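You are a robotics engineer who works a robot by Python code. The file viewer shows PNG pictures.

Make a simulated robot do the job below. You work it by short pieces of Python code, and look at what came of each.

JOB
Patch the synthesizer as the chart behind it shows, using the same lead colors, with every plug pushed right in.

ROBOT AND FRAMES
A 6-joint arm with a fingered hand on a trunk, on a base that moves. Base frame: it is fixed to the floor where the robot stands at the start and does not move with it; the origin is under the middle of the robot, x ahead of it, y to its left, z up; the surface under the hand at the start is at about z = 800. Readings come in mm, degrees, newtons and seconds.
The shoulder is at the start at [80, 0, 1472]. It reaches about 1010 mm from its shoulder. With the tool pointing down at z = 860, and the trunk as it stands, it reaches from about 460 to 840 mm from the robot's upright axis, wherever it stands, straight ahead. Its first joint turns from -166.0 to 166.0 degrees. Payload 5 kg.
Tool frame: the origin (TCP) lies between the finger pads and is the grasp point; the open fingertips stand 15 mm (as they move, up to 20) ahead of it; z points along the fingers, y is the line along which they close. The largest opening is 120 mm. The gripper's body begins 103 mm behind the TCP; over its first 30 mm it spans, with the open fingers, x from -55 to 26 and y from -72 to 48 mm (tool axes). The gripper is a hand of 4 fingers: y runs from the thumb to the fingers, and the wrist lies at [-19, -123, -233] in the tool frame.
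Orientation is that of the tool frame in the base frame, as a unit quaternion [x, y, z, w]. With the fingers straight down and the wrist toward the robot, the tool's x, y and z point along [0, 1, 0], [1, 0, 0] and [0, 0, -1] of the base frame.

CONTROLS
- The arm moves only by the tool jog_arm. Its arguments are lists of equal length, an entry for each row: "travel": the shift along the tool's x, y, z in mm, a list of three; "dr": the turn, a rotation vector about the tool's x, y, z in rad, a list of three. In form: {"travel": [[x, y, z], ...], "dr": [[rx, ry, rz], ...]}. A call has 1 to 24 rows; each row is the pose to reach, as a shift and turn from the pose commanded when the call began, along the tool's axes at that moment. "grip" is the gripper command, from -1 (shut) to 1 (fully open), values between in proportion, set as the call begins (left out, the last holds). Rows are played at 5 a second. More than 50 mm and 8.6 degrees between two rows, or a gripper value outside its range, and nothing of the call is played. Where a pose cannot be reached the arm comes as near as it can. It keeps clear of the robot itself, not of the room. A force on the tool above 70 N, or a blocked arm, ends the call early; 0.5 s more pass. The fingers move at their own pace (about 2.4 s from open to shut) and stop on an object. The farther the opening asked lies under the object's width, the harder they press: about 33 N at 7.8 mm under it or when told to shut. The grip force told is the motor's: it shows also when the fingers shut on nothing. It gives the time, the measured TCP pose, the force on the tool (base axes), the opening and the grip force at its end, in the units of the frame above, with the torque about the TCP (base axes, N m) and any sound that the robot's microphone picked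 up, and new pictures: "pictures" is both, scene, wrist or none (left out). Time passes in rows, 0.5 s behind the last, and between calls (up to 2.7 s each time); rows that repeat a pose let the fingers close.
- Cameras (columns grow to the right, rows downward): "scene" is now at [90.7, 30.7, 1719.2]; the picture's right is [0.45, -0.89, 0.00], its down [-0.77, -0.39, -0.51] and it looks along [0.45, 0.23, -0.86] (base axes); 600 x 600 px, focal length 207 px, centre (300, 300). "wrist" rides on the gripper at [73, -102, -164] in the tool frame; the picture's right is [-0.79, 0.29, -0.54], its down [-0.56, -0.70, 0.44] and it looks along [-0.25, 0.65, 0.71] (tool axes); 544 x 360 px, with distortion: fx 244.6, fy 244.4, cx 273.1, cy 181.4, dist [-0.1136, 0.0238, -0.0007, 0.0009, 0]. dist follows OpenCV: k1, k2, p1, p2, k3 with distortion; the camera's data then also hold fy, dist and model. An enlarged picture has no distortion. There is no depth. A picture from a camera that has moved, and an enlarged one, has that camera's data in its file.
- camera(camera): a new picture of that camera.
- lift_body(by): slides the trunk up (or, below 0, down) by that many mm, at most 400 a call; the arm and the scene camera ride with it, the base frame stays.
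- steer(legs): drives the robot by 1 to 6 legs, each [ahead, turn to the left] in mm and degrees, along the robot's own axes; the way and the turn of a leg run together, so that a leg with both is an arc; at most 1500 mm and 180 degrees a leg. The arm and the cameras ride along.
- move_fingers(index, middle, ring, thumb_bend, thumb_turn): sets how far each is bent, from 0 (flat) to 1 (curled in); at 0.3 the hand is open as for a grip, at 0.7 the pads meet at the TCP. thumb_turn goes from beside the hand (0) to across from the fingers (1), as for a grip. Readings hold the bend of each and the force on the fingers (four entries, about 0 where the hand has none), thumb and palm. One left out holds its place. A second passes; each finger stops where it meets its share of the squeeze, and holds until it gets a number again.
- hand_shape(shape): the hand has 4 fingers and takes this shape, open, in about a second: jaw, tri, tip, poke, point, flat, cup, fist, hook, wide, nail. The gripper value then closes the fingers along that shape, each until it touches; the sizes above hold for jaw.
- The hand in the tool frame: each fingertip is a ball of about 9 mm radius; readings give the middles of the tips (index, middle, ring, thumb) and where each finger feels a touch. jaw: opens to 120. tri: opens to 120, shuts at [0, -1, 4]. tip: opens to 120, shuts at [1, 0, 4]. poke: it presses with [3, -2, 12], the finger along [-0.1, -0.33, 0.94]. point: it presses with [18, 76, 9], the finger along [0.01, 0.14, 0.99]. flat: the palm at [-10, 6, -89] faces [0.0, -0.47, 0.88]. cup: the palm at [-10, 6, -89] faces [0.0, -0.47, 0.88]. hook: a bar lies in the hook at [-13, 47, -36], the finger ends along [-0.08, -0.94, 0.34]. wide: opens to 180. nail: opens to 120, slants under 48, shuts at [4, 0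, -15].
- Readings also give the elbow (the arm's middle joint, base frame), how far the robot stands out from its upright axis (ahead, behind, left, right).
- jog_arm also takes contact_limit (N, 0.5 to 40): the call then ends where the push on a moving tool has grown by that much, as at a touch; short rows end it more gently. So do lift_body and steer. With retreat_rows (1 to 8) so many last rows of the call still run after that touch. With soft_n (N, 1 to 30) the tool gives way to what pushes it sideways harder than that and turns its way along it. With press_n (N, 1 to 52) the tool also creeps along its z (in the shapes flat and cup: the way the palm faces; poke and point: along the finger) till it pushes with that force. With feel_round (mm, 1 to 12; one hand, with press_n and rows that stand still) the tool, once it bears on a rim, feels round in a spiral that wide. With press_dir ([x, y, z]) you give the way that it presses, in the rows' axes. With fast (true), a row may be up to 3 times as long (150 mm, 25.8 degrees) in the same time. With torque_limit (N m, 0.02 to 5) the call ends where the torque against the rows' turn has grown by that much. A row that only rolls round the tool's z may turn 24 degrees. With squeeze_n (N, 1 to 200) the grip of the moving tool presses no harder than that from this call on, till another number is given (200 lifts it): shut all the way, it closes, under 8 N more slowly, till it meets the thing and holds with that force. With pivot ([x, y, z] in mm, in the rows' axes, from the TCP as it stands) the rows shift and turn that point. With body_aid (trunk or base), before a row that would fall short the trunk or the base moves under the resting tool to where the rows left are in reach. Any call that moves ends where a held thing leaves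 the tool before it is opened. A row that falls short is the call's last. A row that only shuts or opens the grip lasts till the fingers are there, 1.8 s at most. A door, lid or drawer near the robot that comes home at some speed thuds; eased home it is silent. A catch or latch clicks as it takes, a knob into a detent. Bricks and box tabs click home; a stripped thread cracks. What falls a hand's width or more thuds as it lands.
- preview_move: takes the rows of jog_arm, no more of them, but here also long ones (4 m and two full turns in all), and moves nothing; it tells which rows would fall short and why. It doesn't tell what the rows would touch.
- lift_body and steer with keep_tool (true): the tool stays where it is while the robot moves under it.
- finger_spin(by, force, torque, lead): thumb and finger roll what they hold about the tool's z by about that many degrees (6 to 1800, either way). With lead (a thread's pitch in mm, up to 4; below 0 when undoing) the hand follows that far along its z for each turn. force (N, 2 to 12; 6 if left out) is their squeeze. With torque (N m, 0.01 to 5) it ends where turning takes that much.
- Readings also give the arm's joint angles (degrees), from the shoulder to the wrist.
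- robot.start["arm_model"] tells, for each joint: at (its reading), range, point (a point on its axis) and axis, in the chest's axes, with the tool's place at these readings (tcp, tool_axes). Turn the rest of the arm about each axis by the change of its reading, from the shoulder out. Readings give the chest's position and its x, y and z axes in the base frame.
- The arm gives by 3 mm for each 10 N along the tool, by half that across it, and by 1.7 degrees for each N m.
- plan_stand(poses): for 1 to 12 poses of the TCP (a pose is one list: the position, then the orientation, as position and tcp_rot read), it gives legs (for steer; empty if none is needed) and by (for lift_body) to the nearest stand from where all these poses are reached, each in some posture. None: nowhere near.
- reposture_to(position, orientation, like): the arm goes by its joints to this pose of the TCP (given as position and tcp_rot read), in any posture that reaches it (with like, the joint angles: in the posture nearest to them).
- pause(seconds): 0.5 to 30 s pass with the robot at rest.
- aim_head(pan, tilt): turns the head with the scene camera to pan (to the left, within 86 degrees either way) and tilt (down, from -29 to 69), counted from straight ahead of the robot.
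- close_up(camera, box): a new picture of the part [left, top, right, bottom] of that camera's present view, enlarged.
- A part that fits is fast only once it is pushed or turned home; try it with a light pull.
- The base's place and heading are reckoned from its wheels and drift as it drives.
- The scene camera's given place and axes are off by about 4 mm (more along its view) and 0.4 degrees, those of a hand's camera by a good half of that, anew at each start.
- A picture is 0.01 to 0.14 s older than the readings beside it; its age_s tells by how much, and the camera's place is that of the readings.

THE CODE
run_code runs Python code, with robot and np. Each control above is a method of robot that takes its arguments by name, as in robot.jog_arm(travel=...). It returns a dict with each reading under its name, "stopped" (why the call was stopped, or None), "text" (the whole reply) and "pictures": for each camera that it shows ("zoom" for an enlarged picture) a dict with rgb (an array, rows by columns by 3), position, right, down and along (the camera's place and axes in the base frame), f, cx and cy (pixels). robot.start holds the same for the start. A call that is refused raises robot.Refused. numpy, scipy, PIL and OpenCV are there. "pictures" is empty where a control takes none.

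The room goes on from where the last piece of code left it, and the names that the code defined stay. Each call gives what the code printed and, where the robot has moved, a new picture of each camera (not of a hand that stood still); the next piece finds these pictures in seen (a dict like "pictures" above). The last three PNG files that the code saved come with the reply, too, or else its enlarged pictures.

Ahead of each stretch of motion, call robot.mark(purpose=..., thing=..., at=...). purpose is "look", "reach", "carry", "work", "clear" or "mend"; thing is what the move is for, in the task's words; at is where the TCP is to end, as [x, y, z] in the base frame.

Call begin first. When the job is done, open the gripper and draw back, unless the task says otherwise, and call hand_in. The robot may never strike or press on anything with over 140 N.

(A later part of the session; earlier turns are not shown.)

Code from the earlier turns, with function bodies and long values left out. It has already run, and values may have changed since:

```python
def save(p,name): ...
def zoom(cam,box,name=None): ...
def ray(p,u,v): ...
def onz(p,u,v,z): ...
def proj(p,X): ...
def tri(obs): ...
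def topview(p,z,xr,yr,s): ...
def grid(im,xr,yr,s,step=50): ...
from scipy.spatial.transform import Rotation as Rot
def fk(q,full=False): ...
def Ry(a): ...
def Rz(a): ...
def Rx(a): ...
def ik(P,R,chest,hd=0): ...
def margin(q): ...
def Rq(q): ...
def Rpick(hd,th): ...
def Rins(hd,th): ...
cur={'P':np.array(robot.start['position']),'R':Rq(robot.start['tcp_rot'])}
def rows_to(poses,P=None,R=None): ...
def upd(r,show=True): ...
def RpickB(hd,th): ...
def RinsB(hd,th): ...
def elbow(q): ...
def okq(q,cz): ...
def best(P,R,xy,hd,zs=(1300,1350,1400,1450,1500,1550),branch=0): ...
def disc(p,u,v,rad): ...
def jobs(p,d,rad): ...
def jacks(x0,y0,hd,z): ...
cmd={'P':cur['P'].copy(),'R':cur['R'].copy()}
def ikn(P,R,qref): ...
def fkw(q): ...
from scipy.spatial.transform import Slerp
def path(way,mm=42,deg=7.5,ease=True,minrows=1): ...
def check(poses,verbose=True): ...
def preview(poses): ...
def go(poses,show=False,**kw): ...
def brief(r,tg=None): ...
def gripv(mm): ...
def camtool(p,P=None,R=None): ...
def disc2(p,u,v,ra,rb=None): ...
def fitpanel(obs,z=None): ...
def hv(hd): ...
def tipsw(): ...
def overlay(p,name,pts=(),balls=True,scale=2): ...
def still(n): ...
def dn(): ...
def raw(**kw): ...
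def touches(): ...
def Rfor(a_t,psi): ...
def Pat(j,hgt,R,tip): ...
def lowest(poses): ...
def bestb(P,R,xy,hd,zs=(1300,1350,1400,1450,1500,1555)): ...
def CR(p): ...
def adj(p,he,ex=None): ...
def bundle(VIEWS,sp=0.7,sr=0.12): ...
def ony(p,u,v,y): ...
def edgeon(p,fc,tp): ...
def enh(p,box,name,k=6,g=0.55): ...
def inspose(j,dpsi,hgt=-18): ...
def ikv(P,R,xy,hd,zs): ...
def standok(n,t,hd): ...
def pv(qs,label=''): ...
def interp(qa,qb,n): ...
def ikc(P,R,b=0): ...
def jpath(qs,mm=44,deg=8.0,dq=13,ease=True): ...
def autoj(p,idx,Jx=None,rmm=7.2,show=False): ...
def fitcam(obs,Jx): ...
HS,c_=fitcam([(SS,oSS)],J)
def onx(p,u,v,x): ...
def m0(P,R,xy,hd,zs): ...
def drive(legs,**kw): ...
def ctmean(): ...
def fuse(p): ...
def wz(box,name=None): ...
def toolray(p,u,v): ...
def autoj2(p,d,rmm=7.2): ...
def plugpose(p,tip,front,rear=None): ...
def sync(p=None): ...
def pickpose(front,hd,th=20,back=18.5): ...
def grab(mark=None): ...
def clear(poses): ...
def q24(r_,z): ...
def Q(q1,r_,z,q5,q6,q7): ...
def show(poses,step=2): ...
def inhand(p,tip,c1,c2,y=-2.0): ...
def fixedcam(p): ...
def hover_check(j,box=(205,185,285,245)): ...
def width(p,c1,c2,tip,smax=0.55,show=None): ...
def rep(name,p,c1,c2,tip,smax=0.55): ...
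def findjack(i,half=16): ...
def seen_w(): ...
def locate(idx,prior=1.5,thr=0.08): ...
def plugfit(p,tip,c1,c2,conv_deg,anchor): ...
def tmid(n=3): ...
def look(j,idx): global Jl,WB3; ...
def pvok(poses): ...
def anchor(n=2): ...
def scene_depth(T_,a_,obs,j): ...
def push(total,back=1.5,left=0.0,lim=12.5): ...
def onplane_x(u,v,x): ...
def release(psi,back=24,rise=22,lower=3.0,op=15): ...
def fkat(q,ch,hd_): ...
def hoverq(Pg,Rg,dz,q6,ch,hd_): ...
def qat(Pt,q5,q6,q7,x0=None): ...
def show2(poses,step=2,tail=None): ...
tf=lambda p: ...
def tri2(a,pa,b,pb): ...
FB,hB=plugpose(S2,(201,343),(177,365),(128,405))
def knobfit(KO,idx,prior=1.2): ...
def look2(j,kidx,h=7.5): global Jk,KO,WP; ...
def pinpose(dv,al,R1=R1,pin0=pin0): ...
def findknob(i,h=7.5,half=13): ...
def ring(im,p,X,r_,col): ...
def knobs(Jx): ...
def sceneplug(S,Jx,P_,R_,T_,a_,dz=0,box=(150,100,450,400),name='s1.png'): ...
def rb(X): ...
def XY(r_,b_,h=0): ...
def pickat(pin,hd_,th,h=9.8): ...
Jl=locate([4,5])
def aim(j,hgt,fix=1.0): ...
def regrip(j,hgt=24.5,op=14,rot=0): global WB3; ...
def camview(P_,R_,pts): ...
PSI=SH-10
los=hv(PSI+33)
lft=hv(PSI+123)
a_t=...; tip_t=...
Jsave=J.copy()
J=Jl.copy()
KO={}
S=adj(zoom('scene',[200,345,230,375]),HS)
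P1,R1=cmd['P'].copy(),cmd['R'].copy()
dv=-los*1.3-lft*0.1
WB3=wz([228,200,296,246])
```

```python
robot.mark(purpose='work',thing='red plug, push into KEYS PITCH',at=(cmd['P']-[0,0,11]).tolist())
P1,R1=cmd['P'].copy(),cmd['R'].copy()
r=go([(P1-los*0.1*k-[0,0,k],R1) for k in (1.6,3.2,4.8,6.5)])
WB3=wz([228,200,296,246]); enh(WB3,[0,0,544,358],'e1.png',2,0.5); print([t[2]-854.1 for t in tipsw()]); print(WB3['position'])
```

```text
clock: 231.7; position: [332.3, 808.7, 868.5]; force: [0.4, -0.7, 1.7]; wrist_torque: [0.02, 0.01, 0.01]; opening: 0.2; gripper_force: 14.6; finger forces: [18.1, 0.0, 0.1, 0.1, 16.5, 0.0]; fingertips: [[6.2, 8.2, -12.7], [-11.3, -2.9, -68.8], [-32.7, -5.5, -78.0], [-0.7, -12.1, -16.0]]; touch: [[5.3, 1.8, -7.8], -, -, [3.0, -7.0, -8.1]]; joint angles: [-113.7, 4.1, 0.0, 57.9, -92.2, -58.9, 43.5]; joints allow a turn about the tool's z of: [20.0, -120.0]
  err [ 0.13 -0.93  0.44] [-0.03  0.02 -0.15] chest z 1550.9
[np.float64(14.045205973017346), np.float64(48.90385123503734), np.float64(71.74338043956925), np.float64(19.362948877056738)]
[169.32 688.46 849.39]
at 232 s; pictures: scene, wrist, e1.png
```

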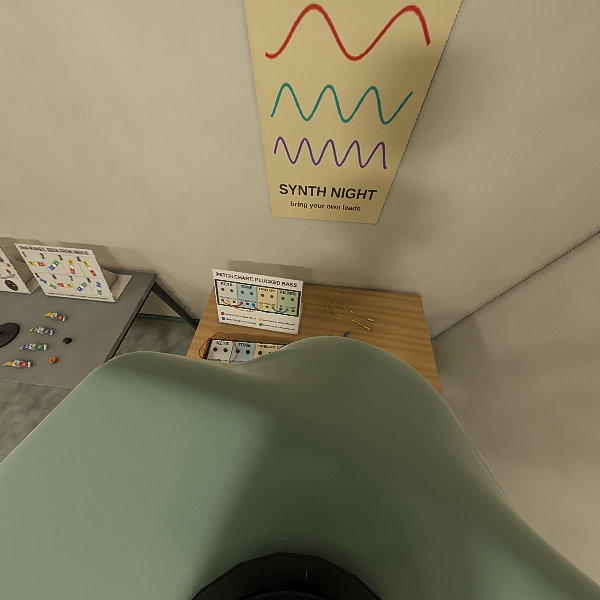

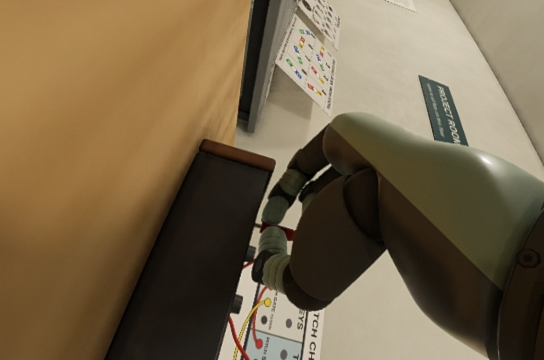

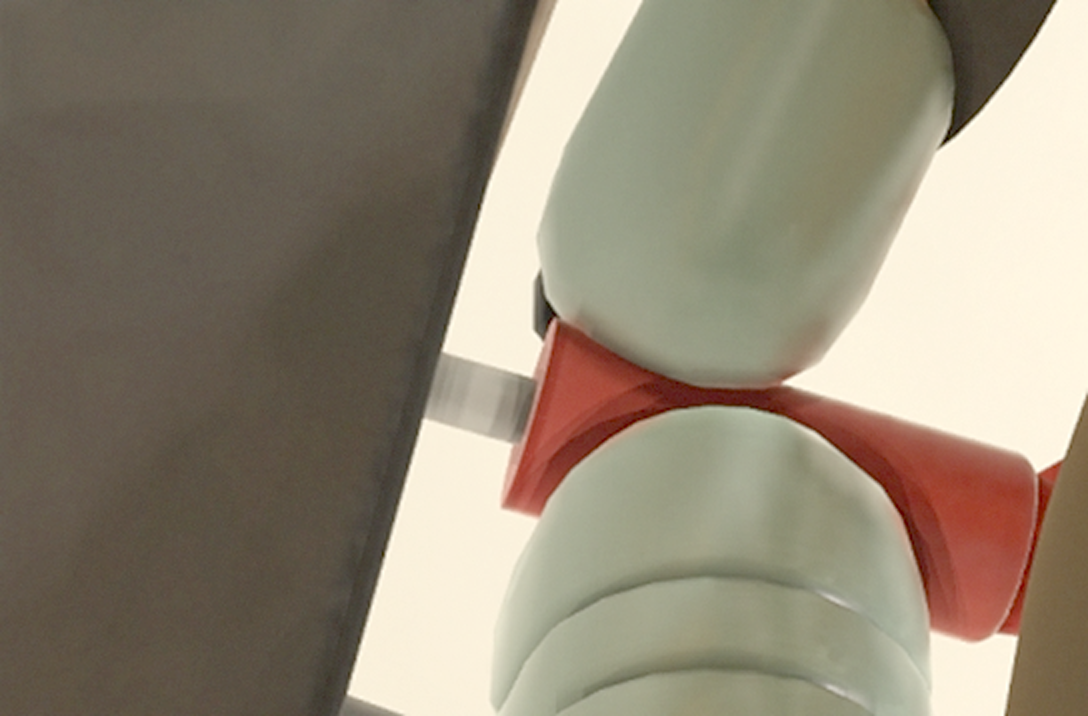

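```python
def regrip(j,Rn=None,hgt=25,op=14):
    global WB3
    P1,R1=cmd['P'].copy(),cmd['R'].copy(); Rn=R1 if Rn is None else Rn
    ax=J[j]+[0,0,hgt]; Pn=ax-Rn@np.array([3.2,-2.2,-13.8]); print('shift',Pn-P1)
    sl=Slerp([0,1],Rot.from_matrix([R1,Rn])); Pq=np.array([P1[0],P1[1],Pn[2]])
    ps=[(P1,R1),(P1*0.7+Pq*0.3,sl(0.2).as_matrix()),(P1*0.2+Pq*0.65+Pn*0.15,sl(0.5).as_matrix()),(Pq*0.5+Pn*0.5,sl(0.8).as_matrix()),(Pn,Rn),(Pn,Rn)]
    r=go(ps,grip=gripv(op))
    WB3=wz([228,200,296,246]); enh(WB3,[0,0,544,358],'e1.png',2,0.5); print('axis in tool',WB3['TR'].T@(ax-WB3['TP']))
J=(J+Jsave)/2
Rstd=Rfor(np.array([0.95,0.04,0.31]),PSI)
regrip(0,Rstd,op=15)
```

```text
shift [5.42 1.88 9.75]
clock: 234.8; position: [339.4, 812.2, 878.7]; force: [-0.3, -0.6, -0.3]; wrist_torque: [0.03, 0.0, 0.02]; opening: 16.1; gripper_force: 0.1; finger forces: [0.0, 0.0, 0.0, 0.0, 0.1, 0.0]; fingertips: [[5.2, 16.9, -14.4], [-11.2, -4.8, -55.8], [-33.0, -8.4, -66.0], [3.0, -18.0, -15.9]]; joint angles: [-112.9, 4.8, 0.0, 60.7, -85.4, -59.3, 28.6]; joints allow a turn about the tool's z of: [30.0, -110.0]
  err [1.82 0.69 0.89] [-0.17  0.16 -0.38] chest z 1551.0
axis in tool [  3.81  -2.2  -16.18]
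at 235 s; pictures: scene, wrist, e1.png
```

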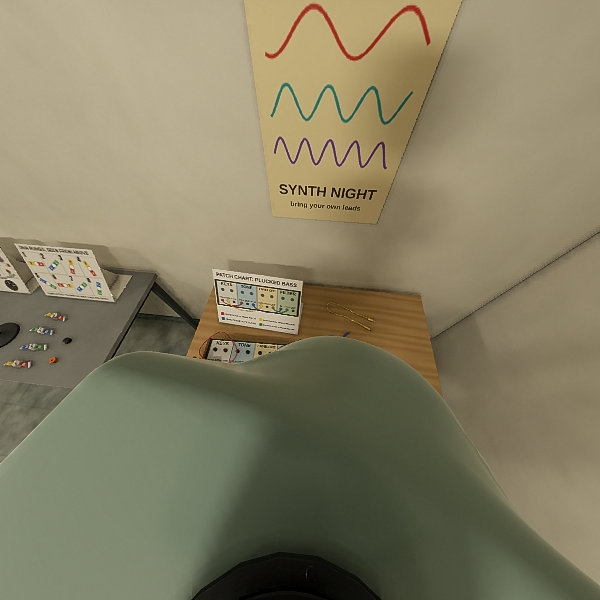

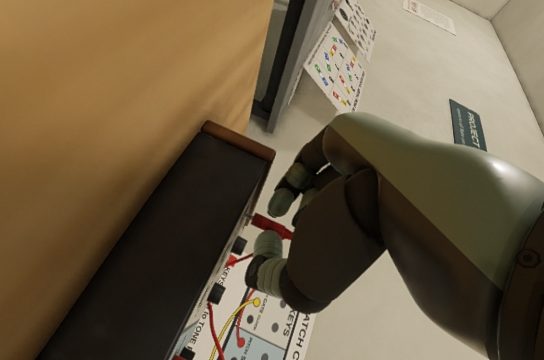

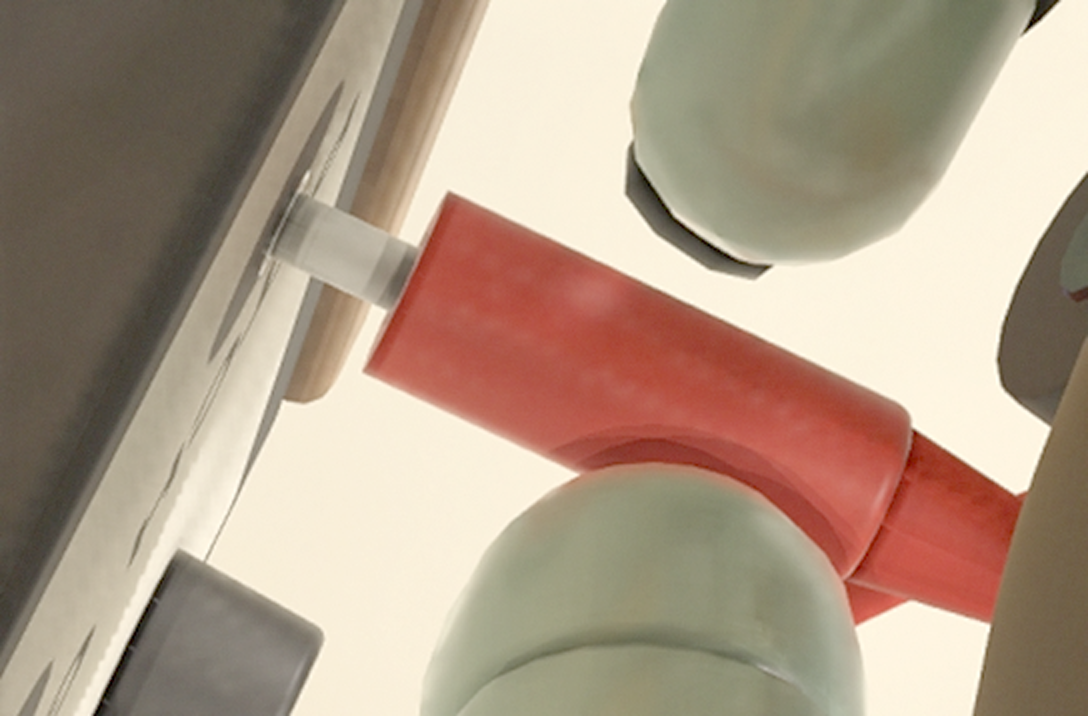

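```python
def push2(total,back,left,lim=26):
    global WB3
    P1=cmd['P'].copy(); R1=cmd['R'].copy(); dv=lft*left-los*back
    n=int(np.ceil(total/1.8)); r=go([(P1+dv*min(1,0.15+k/11.)-[0,0,k],R1) for k in np.linspace(0,total,n+1)[1:]],contact_limit=lim)
    WB3=wz([228,200,296,246]); enh(WB3,[0,0,544,358],'e1.png',2,0.5); return r
P1,R1=cmd['P'].copy(),cmd['R'].copy()
r=go([(P1-hv(PSI)*0.8,R1)]*2,grip=-1,squeeze_n=20)
robot.mark(purpose='work',thing='red plug, push into KEYS PITCH',at=(cmd['P']-[0,0,7]).tolist())
if cur['r'].get('touch') and cur['r']['touch'][0] is not None and cur['r']['touch'][0][2]<-10:
    r=push2(14.5,2.2,-1.8)
else:
    WB3=wz([228,200,296,246]); enh(WB3,[0,0,544,358],'e1.png',2,0.5)
```

```text
clock: 236.2; position: [338.5, 812.2, 876.7]; force: [-0.3, -0.3, -0.4]; wrist_torque: [0.02, -0.01, 0.01]; opening: 4.2; gripper_force: 20.0; finger forces: [16.1, 0.0, 0.0, 0.0, 16.7, 0.1]; fingertips: [[4.5, 9.0, -15.1], [-11.3, -4.3, -60.7], [-33.5, -8.2, -70.1], [2.8, -12.8, -17.0]]; touch: [[5.5, 3.1, -14.8], -, -, [2.5, -5.1, -15.9]]; joint angles: [-113.1, 4.9, 0.0, 60.5, -85.5, -59.4, 28.8]; joints allow a turn about the tool's z of: [30.0, -110.0]
  err [ 1.71  0.79 -1.11] [ 0.01  0.17 -0.24] chest z 1550.9
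clock: 238.3; position: [334.6, 810.2, 867.2]; force: [-0.4, -2.6, 14.9]; wrist_torque: [0.01, 0.13, 0.03]; opening: 3.3; gripper_force: 20.0; finger forces: [17.5, 0.1, 0.0, 0.0, 19.8, 0.0]; fingertips: [[4.5, 9.0, -15.1], [-10.2, -2.4, -69.2], [-33.1, -5.2, -77.6], [-0.2, -12.4, -17.4]]; touch: [[3.3, 4.1, -10.6], -, -, [0.5, -6.1, -13.0]]; joint angles: [-113.6, 5.9, 0.0, 57.3, -86.8, -59.6, 31.8]; joints allow a turn about the tool's z of: [20.0, -110.0]
  err [-1.69  1.59  3.89] [ 0.32  0.29 -0.29] chest z 1551.5
at 238 s; pictures: scene, wrist, e1.png
```

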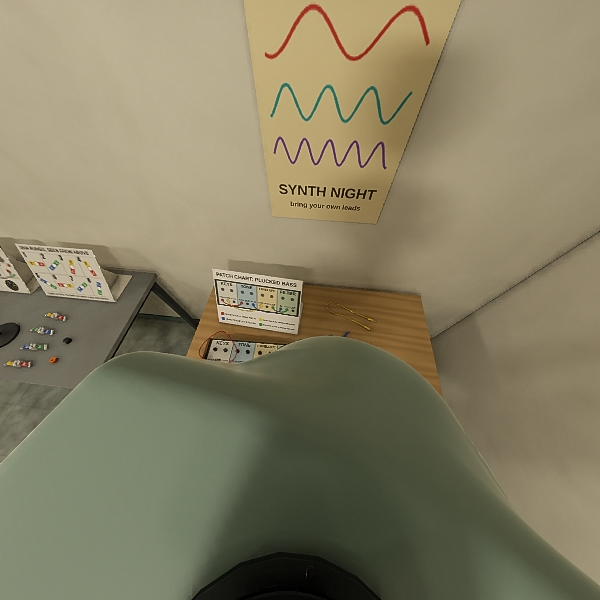

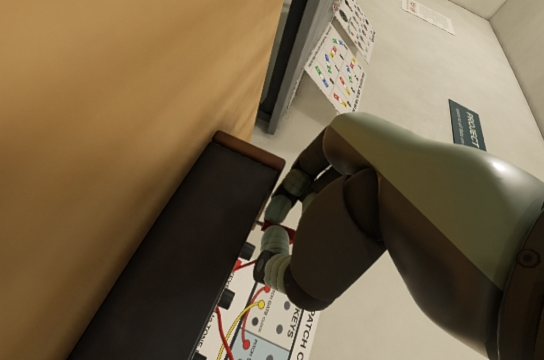

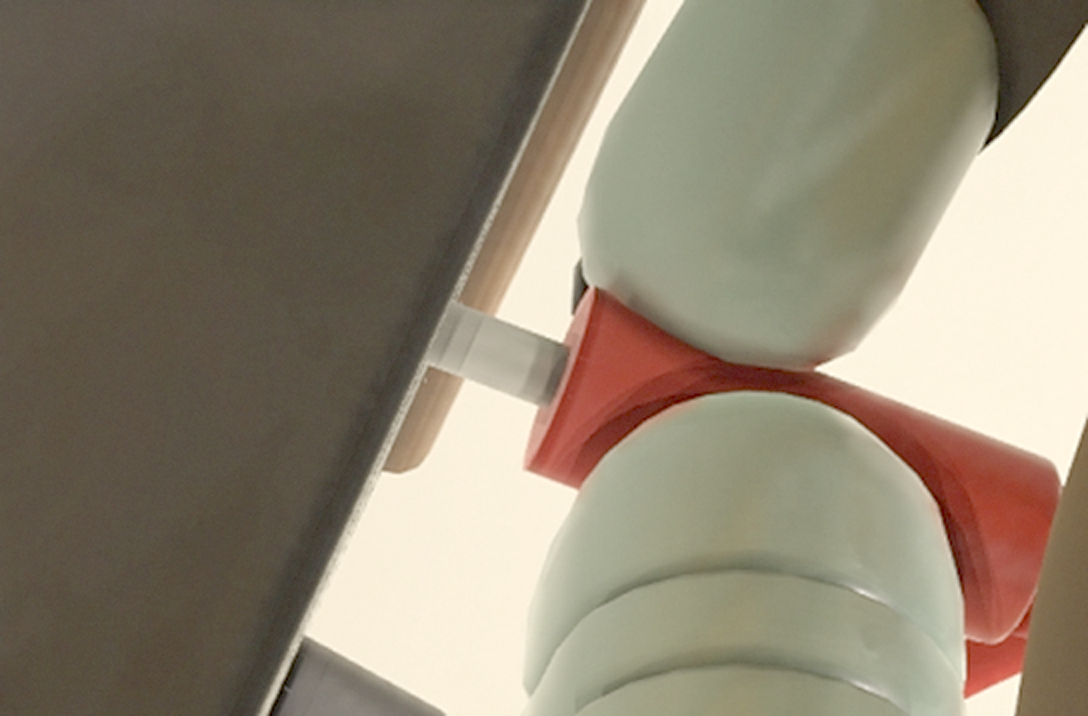

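```python
robot.mark(purpose='mend',thing='red plug, half in KEYS PITCH',at=(cmd['P']+[0,0,14]).tolist())
Rstd=Rfor(np.array([0.915,-0.115,0.385]),PSI)
def regrip(j,Rn=None,hgt=25,op=14,unload=0,z=-14.2,off=np.zeros(3)):
    global WB3
    P1,R1=cmd['P'].copy()+[0,0,unload],cmd['R'].copy(); Rn=R1 if Rn is None else Rn
    ax=J[j]+[0,0,hgt]; Pn=ax-Rn@np.array([3.4,-2.0,z])-off; print('shift',Pn-P1)
    sl=Slerp([0,1],Rot.from_matrix([R1,Rn])); Pq=np.array([P1[0],P1[1],Pn[2]])
    ps=[(P1,R1),(P1*0.7+Pq*0.3,sl(0.2).as_matrix()),(P1*0.2+Pq*0.65+Pn*0.15,sl(0.5).as_matrix()),(Pq*0.5+Pn*0.5,sl(0.8).as_matrix()),(Pn,Rn),(Pn,Rn)]
    r=go(ps,grip=gripv(op))
    WB3=wz([228,200,296,246]); enh(WB3,[0,0,544,358],'e1.png',2,0.5); print('axis in tool',WB3['TR'].T@(ax-WB3['TP']))
regrip(0,Rstd,op=15,unload=4.5,off=np.array([1.2,0.5,0]))
Jl=locate([1,2]); print(WB3['TR'].T@(Jl[0]+[0,0,25]-WB3['TP'])); enh(WB3,[0,0,544,358],'e1.png',2,0.5)
```

```text
shift [0.37 2.56 9.2 ]
clock: 240.1; position: [337.2, 812.5, 878.0]; force: [-0.5, 0.2, -0.4]; wrist_torque: [0.02, 0.01, -0.05]; opening: 15.5; gripper_force: 0.1; finger forces: [0.1, 0.0, 0.1, 0.1, 0.1, 0.1]; fingertips: [[5.7, 17.1, -15.6], [-11.7, -5.2, -56.8], [-32.4, -8.4, -66.3], [2.5, -18.5, -17.5]]; joint angles: [-112.5, 2.6, 0.0, 62.8, -89.2, -57.1, 40.0]; joints allow a turn about the tool's z of: [30.0, -130.0]
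  err [0.54 1.34 0.99] [ 0.04 -0.15 -0.22] chest z 1550.8
axis in tool [  3.89  -2.59 -13.2 ]
  jack 1 score 0.49 off (left,vert) [0.12 0.36]
  jack 2 score 0.58 off (left,vert) [-0.15  0.36]
  fit [-1.35 -0.61  0.4  -0.02 -0.03  0.  ] cost 0.6 res [ 0.09  0.12 -0.11 -0.12]
[  3.98  -2.97 -14.7 ]
at 240 s; pictures: scene, wrist, e1.png
```

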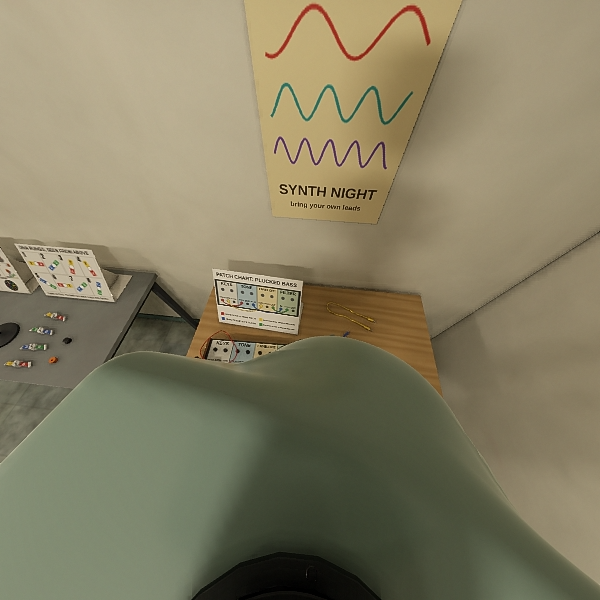

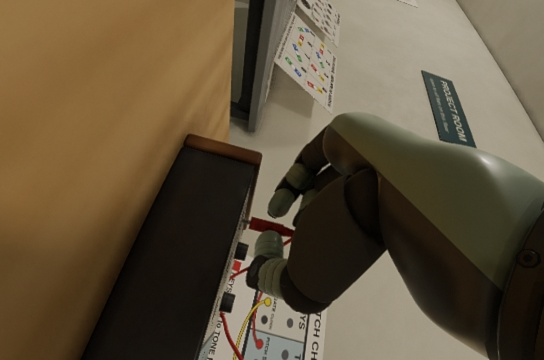

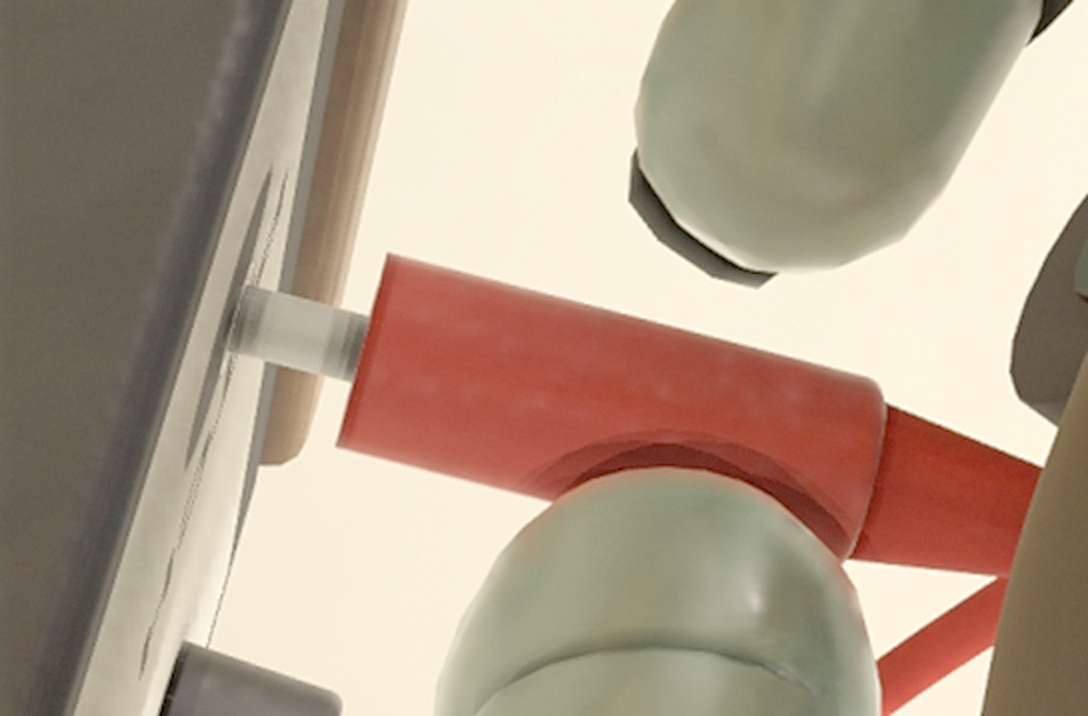

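```python
J=Jl.copy(); P1,R1=cmd['P'].copy(),cmd['R'].copy()
r=go([(P1+hv(PSI)*0.6-hv(PSI+90)*0.8,R1)]*2,grip=-1,squeeze_n=26)
WB3=wz([228,200,296,246]); enh(WB3,[0,0,544,358],'e1.png',2,0.5)
u0,u1=proj(WB3,J[0])*2,proj(WB3,J[0]+[0,0,30])*2; print('upright is',np.degrees(np.arctan2(*(u1-u0)[::-1])),'elev',np.degrees(np.arctan2(WB3['position'][2]-860,186)))
```

```text
clock: 241.6; position: [339.2, 810.2, 876.2]; force: [-0.2, 0.6, 0.0]; wrist_torque: [0.05, 0.01, -0.02]; opening: 4.2; gripper_force: 26.5; finger forces: [20.9, 0.0, 0.0, 0.0, 20.6, 0.1]; fingertips: [[6.6, 8.8, -15.6], [-11.7, -3.8, -65.0], [-32.8, -7.8, -73.4], [3.0, -12.2, -18.4]]; touch: [[4.7, 4.1, -16.4], -, -, [2.7, -6.1, -16.4]]; joint angles: [-112.4, 2.5, 0.0, 62.6, -89.5, -57.0, 40.3]; joints allow a turn about the tool's z of: [30.0, -130.0]
  err [ 1.84 -0.25 -0.81] [ 0.04 -0.15 -0.22] chest z 1550.7
upright is 14.94583571225306 elev 0.6185581583646259
at 242 s; pictures: scene, wrist, e1.png
```

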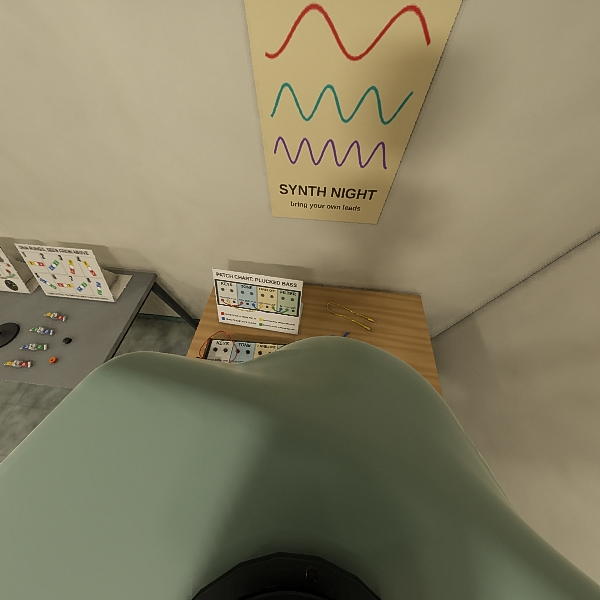

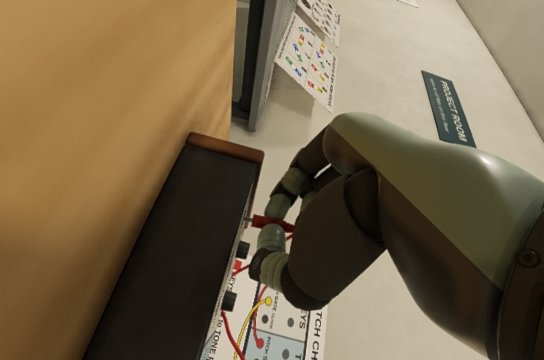

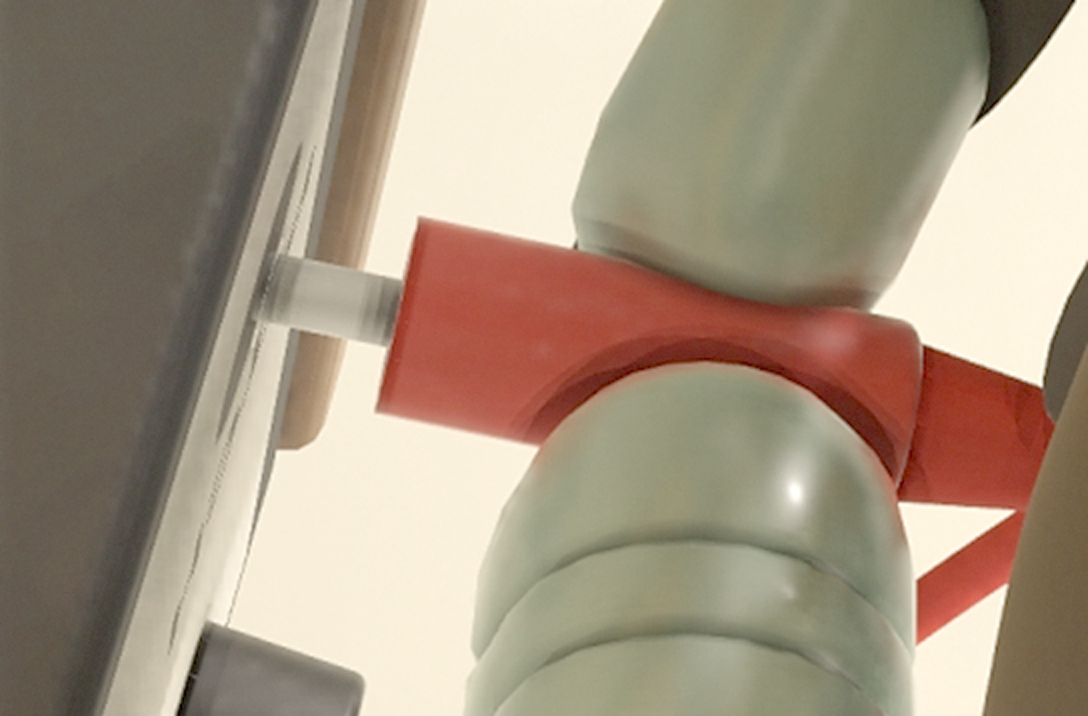

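```python
robot.mark(purpose='work',thing='red plug, push into KEYS PITCH',at=(cmd['P']-[0,0,7]).tolist())
P1,R1=cmd['P'].copy(),cmd['R'].copy()
ks=[(0.5,1.0,0),(2.2,1.4,0.1),(4,1.7,0.3),(5.8,2.0,0.5),(7.6,2.3,0.7),(9.4,2.5,0.9),(11,2.6,1.0),(12.5,2.7,1.0)]
r=go([(P1-[0,0,k]-lft*a-los*b,R1) for k,a,b in ks],contact_limit=26)
WB3=wz([228,200,296,246]); enh(WB3,[0,0,544,358],'e1.png',2,0.5)
```

```text
clock: 243.4; position: [338.1, 810.0, 870.2]; force: [-0.4, -1.4, 16.2]; wrist_torque: [0.02, 0.24, 0.04]; opening: 4.5; gripper_force: 26.0; finger forces: [20.8, 0.0, 0.1, 0.0, 22.2, 0.0]; fingertips: [[6.6, 8.8, -15.6], [-11.2, -3.2, -69.5], [-32.5, -5.2, -77.3], [0.9, -12.2, -17.5]]; touch: [[4.5, 3.7, -15.2], -, -, [1.0, -5.6, -17.0]]; joint angles: [-112.3, 3.2, 0.0, 60.5, -90.7, -57.0, 42.5]; joints allow a turn about the tool's z of: [30.0, -120.0]
  err [-0.26  2.25  5.69] [ 0.36 -0.12 -0.29] chest z 1550.9
at 243 s; pictures: scene, wrist, e1.png
```

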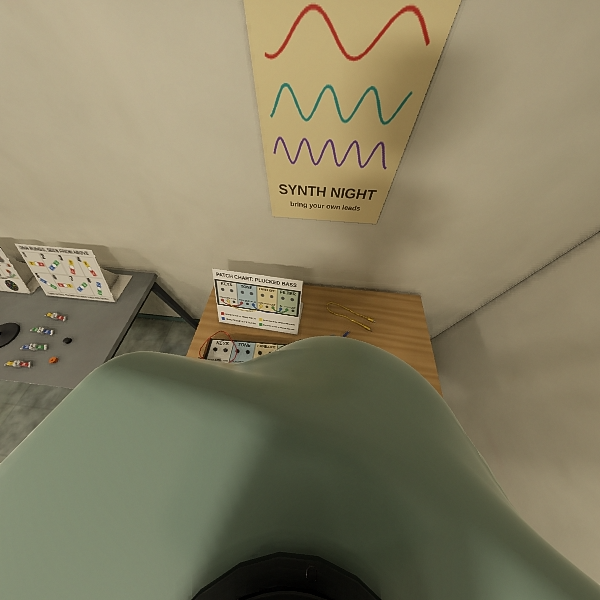

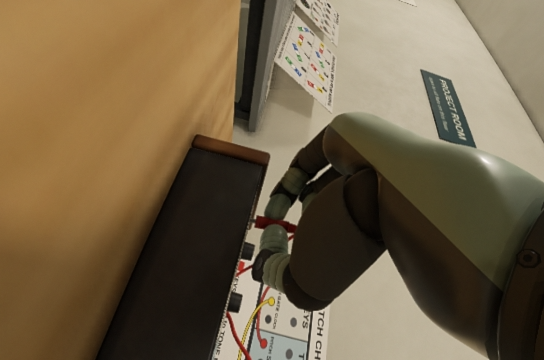

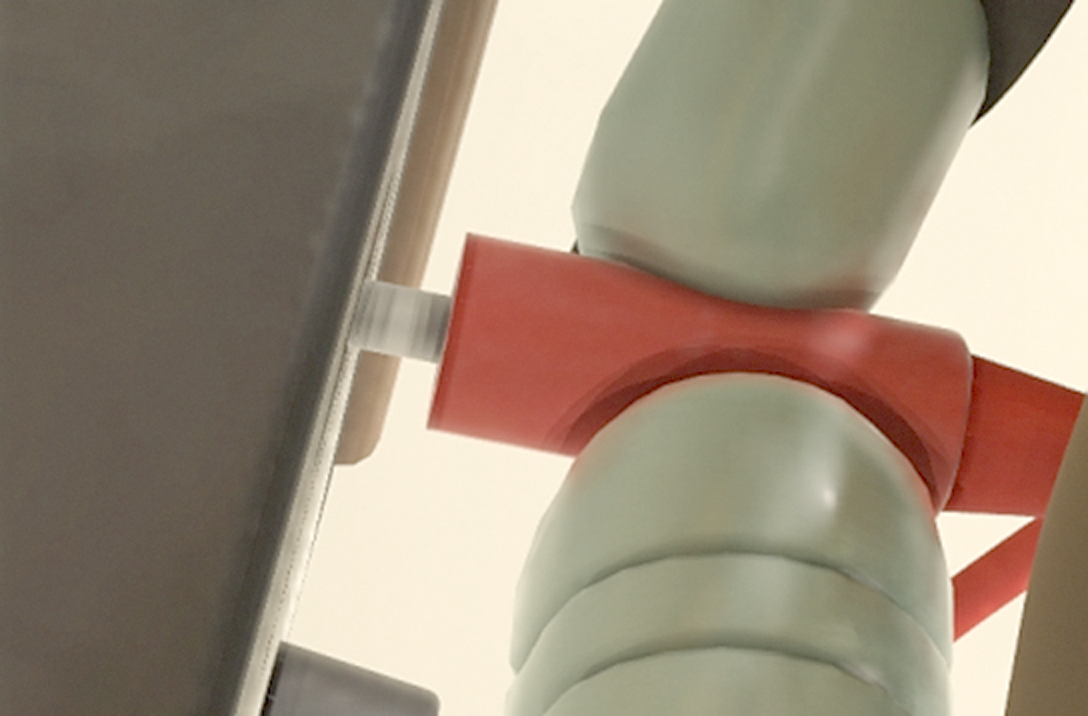

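```python
P1,R1=cmd['P'].copy(),cmd['R'].copy()
ks=[(0.3,1.2,0),(1.4,1.8,0),(2.7,2.0,0),(4,2.0,0)]
r=go([(P1-[0,0,k]-lft*a-los*b,R1) for k,a,b in ks],contact_limit=15)
WB3=wz([228,200,296,246]); enh(WB3,[0,0,544,358],'e1.png',2,0.5)
```

```text
clock: 244.5; position: [338.5, 808.0, 865.6]; force: [-0.5, -0.9, 17.1]; wrist_torque: [0.03, 0.32, 0.01]; opening: 4.7; gripper_force: 26.2; finger forces: [21.8, 0.0, 0.0, 0.0, 22.5, 0.1]; fingertips: [[6.6, 8.8, -15.6], [-11.2, -3.2, -69.5], [-32.5, -5.2, -77.3], [0.9, -12.2, -17.5]]; touch: [[5.3, 4.0, -14.9], -, -, [2.4, -5.1, -15.6]]; joint angles: [-112.3, 3.4, 0.0, 59.3, -91.2, -57.0, 43.7]; joints allow a turn about the tool's z of: [30.0, -120.0]; heard: snap
  err [-1.17  1.77  5.09] [ 0.52 -0.02 -0.31] chest z 1550.9
at 244 s; pictures: scene, wrist, e1.png
```

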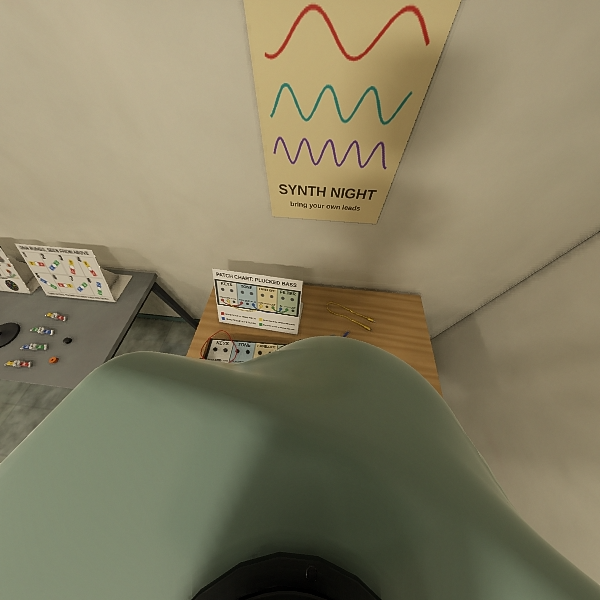

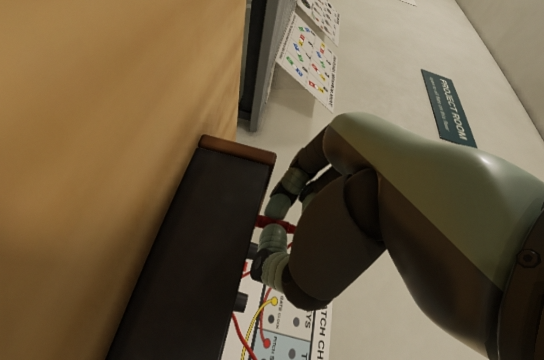

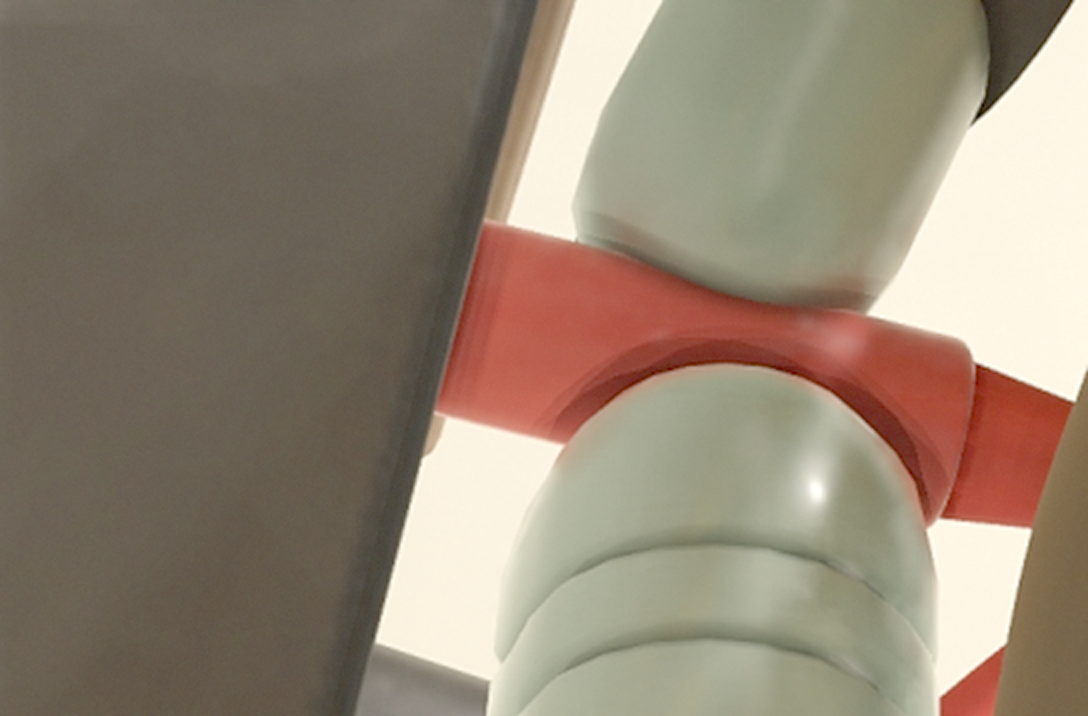

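```python
P1,R1=cmd['P'].copy(),cmd['R'].copy(); dv=lft*2.0
r=go([(P1+dv*0.4+[0,0,4],R1),(P1+dv*0.8+[0,0,8],R1),(P1+dv+[0,0,11.3],R1)])
WB3=wz([228,200,296,246]); enh(WB3,[0,0,544,358],'e1.png',2,0.5)
```

```text
clock: 245.3; position: [339.4, 808.4, 870.1]; force: [-1.2, 1.4, -0.2]; wrist_torque: [0.02, -0.05, -0.02]; opening: 4.1; gripper_force: 25.7; finger forces: [23.0, 0.0, 0.0, 0.1, 19.9, 0.0]; fingertips: [[6.6, 8.8, -15.6], [-11.2, -3.2, -69.5], [-32.5, -5.2, -77.3], [3.3, -11.8, -17.7]]; touch: [[5.8, 3.5, -15.4], -, -, [2.6, -5.8, -16.4]]; joint angles: [-112.4, 2.7, 0.0, 61.2, -90.2, -57.0, 41.7]; joints allow a turn about the tool's z of: [30.0, -130.0]
  err [ 1.04  0.65 -1.71] [-0.12 -0.1  -0.19] chest z 1552.5
at 245 s; pictures: scene, wrist, e1.png
```

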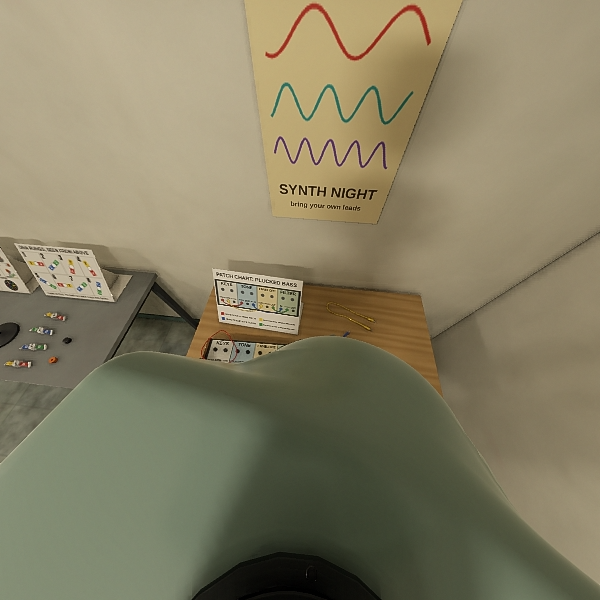

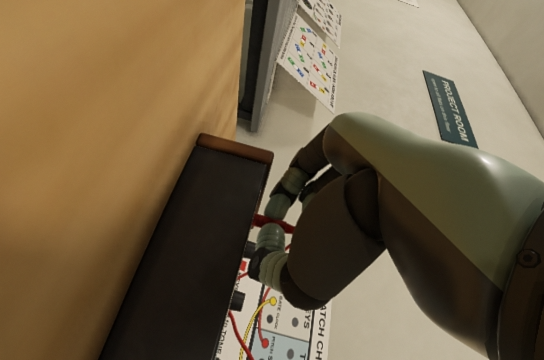

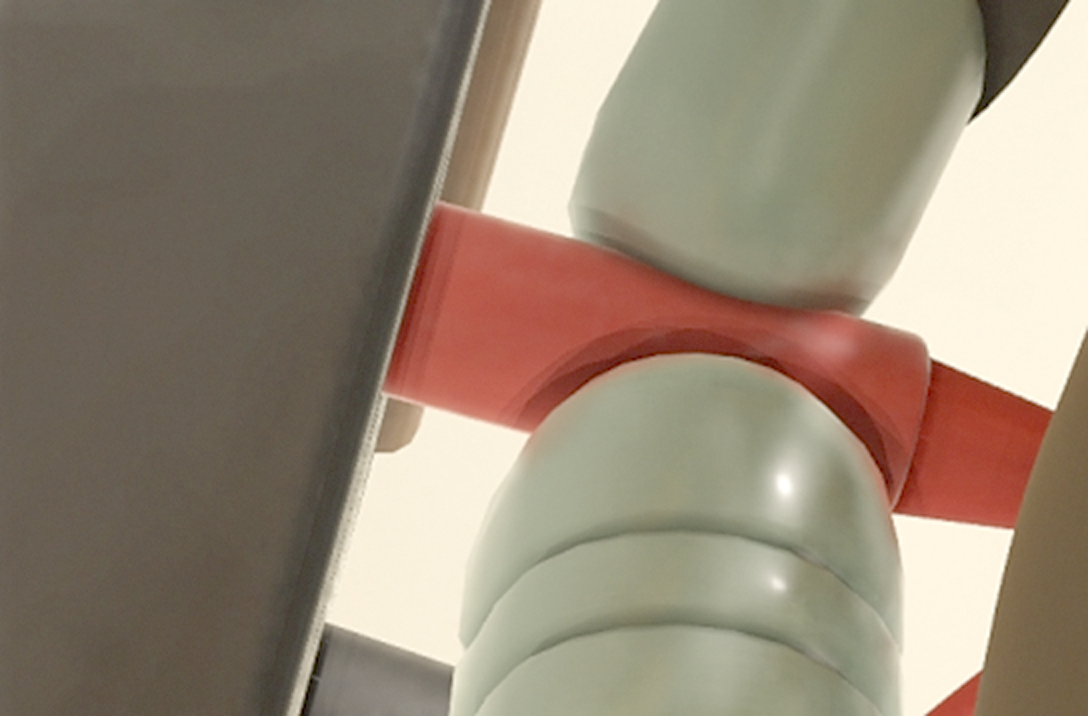

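```python
P1,R1=cmd['P'].copy(),cmd['R'].copy()
r=go([(P1+[0,0,3],R1)])
WB3=wz([228,200,296,246]); enh(WB3,[0,0,544,358],'e1.png',2,0.5)
Pg,Rg=pickpose(FB,hB,20); print(Pg,ikn(Pg,Rg,np.array([-19,15,0,54,-39,-85,149])))
```

```text
clock: 246.0; position: [339.5, 808.1, 871.8]; force: [-1.1, 0.3, -3.3]; wrist_torque: [0.01, -0.1, 0.01]; opening: 4.0; gripper_force: 26.0; finger forces: [21.9, 0.1, 0.1, 0.1, 21.1, 0.0]; fingertips: [[6.6, 8.8, -15.6], [-11.2, -3.2, -69.5], [-32.5, -5.2, -77.3], [4.5, -13.1, -18.8]]; touch: [[6.7, 4.1, -14.1], -, -, [4.1, -5.6, -15.6]]; joint angles: [-112.4, 2.6, 0.0, 61.7, -90.0, -57.2, 41.1]; joints allow a turn about the tool's z of: [30.0, -130.0]
  err [ 1.14  0.35 -3.01] [-0.19 -0.42 -0.27] chest z 1552.7
[713.21 271.68 795.32] [-18.44  14.87   0.    53.41 -39.16 -84.87 148.58]
at 246 s; pictures: scene, wrist, e1.png
```

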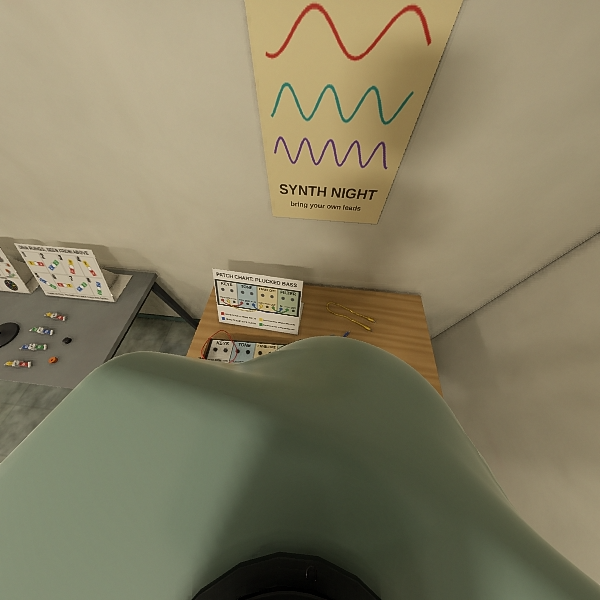

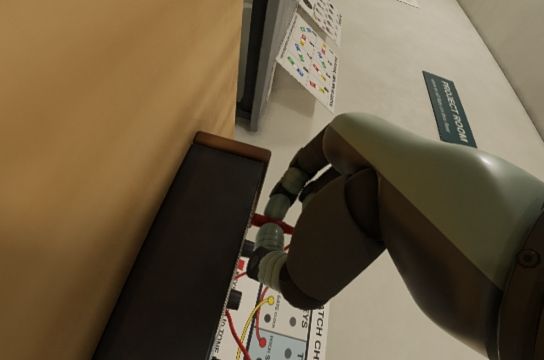

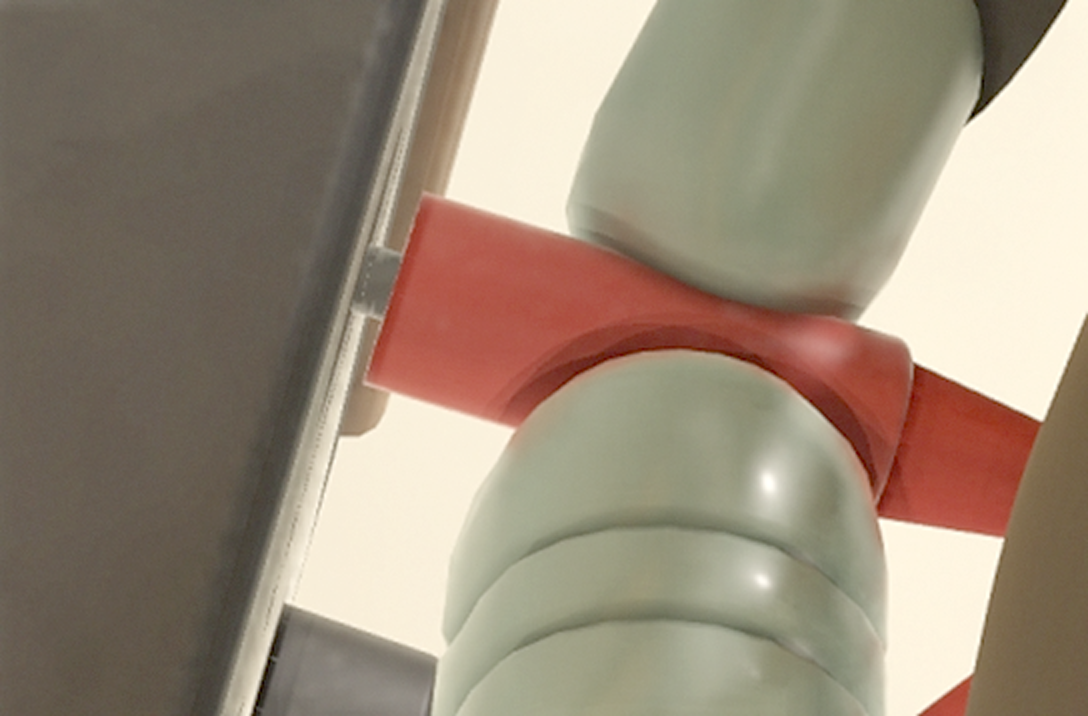

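```python
P1,R1=cmd['P'].copy(),cmd['R'].copy(); dv=-lft*1.6
r=go([(P1+dv*0.2-[0,0,3.5],R1),(P1+dv*0.5-[0,0,7],R1),(P1+dv*0.8-[0,0,10],R1),(P1+dv-[0,0,12.5],R1)])
WB3=wz([228,200,296,246]); enh(WB3,[0,0,544,358],'e1.png',2,0.5)
```

```text
clock: 246.9; position: [339.3, 809.6, 867.2]; force: [-0.3, -2.6, 10.5]; wrist_torque: [0.0, 0.2, 0.04]; opening: 4.4; gripper_force: 26.1; finger forces: [21.8, 0.0, 0.1, 0.1, 22.5, 0.0]; fingertips: [[6.6, 8.8, -15.6], [-11.2, -3.2, -69.5], [-32.5, -5.2, -77.3], [1.7, -12.0, -17.8]]; touch: [[5.1, 3.5, -13.9], -, -, [2.3, -6.1, -16.4]]; joint angles: [-112.3, 3.4, 0.0, 59.6, -91.1, -57.1, 43.2]; joints allow a turn about the tool's z of: [30.0, -120.0]
  err [-0.11  3.07  4.89] [ 0.26 -0.06 -0.35] chest z 1552.8
at 247 s; pictures: scene, wrist, e1.png
```

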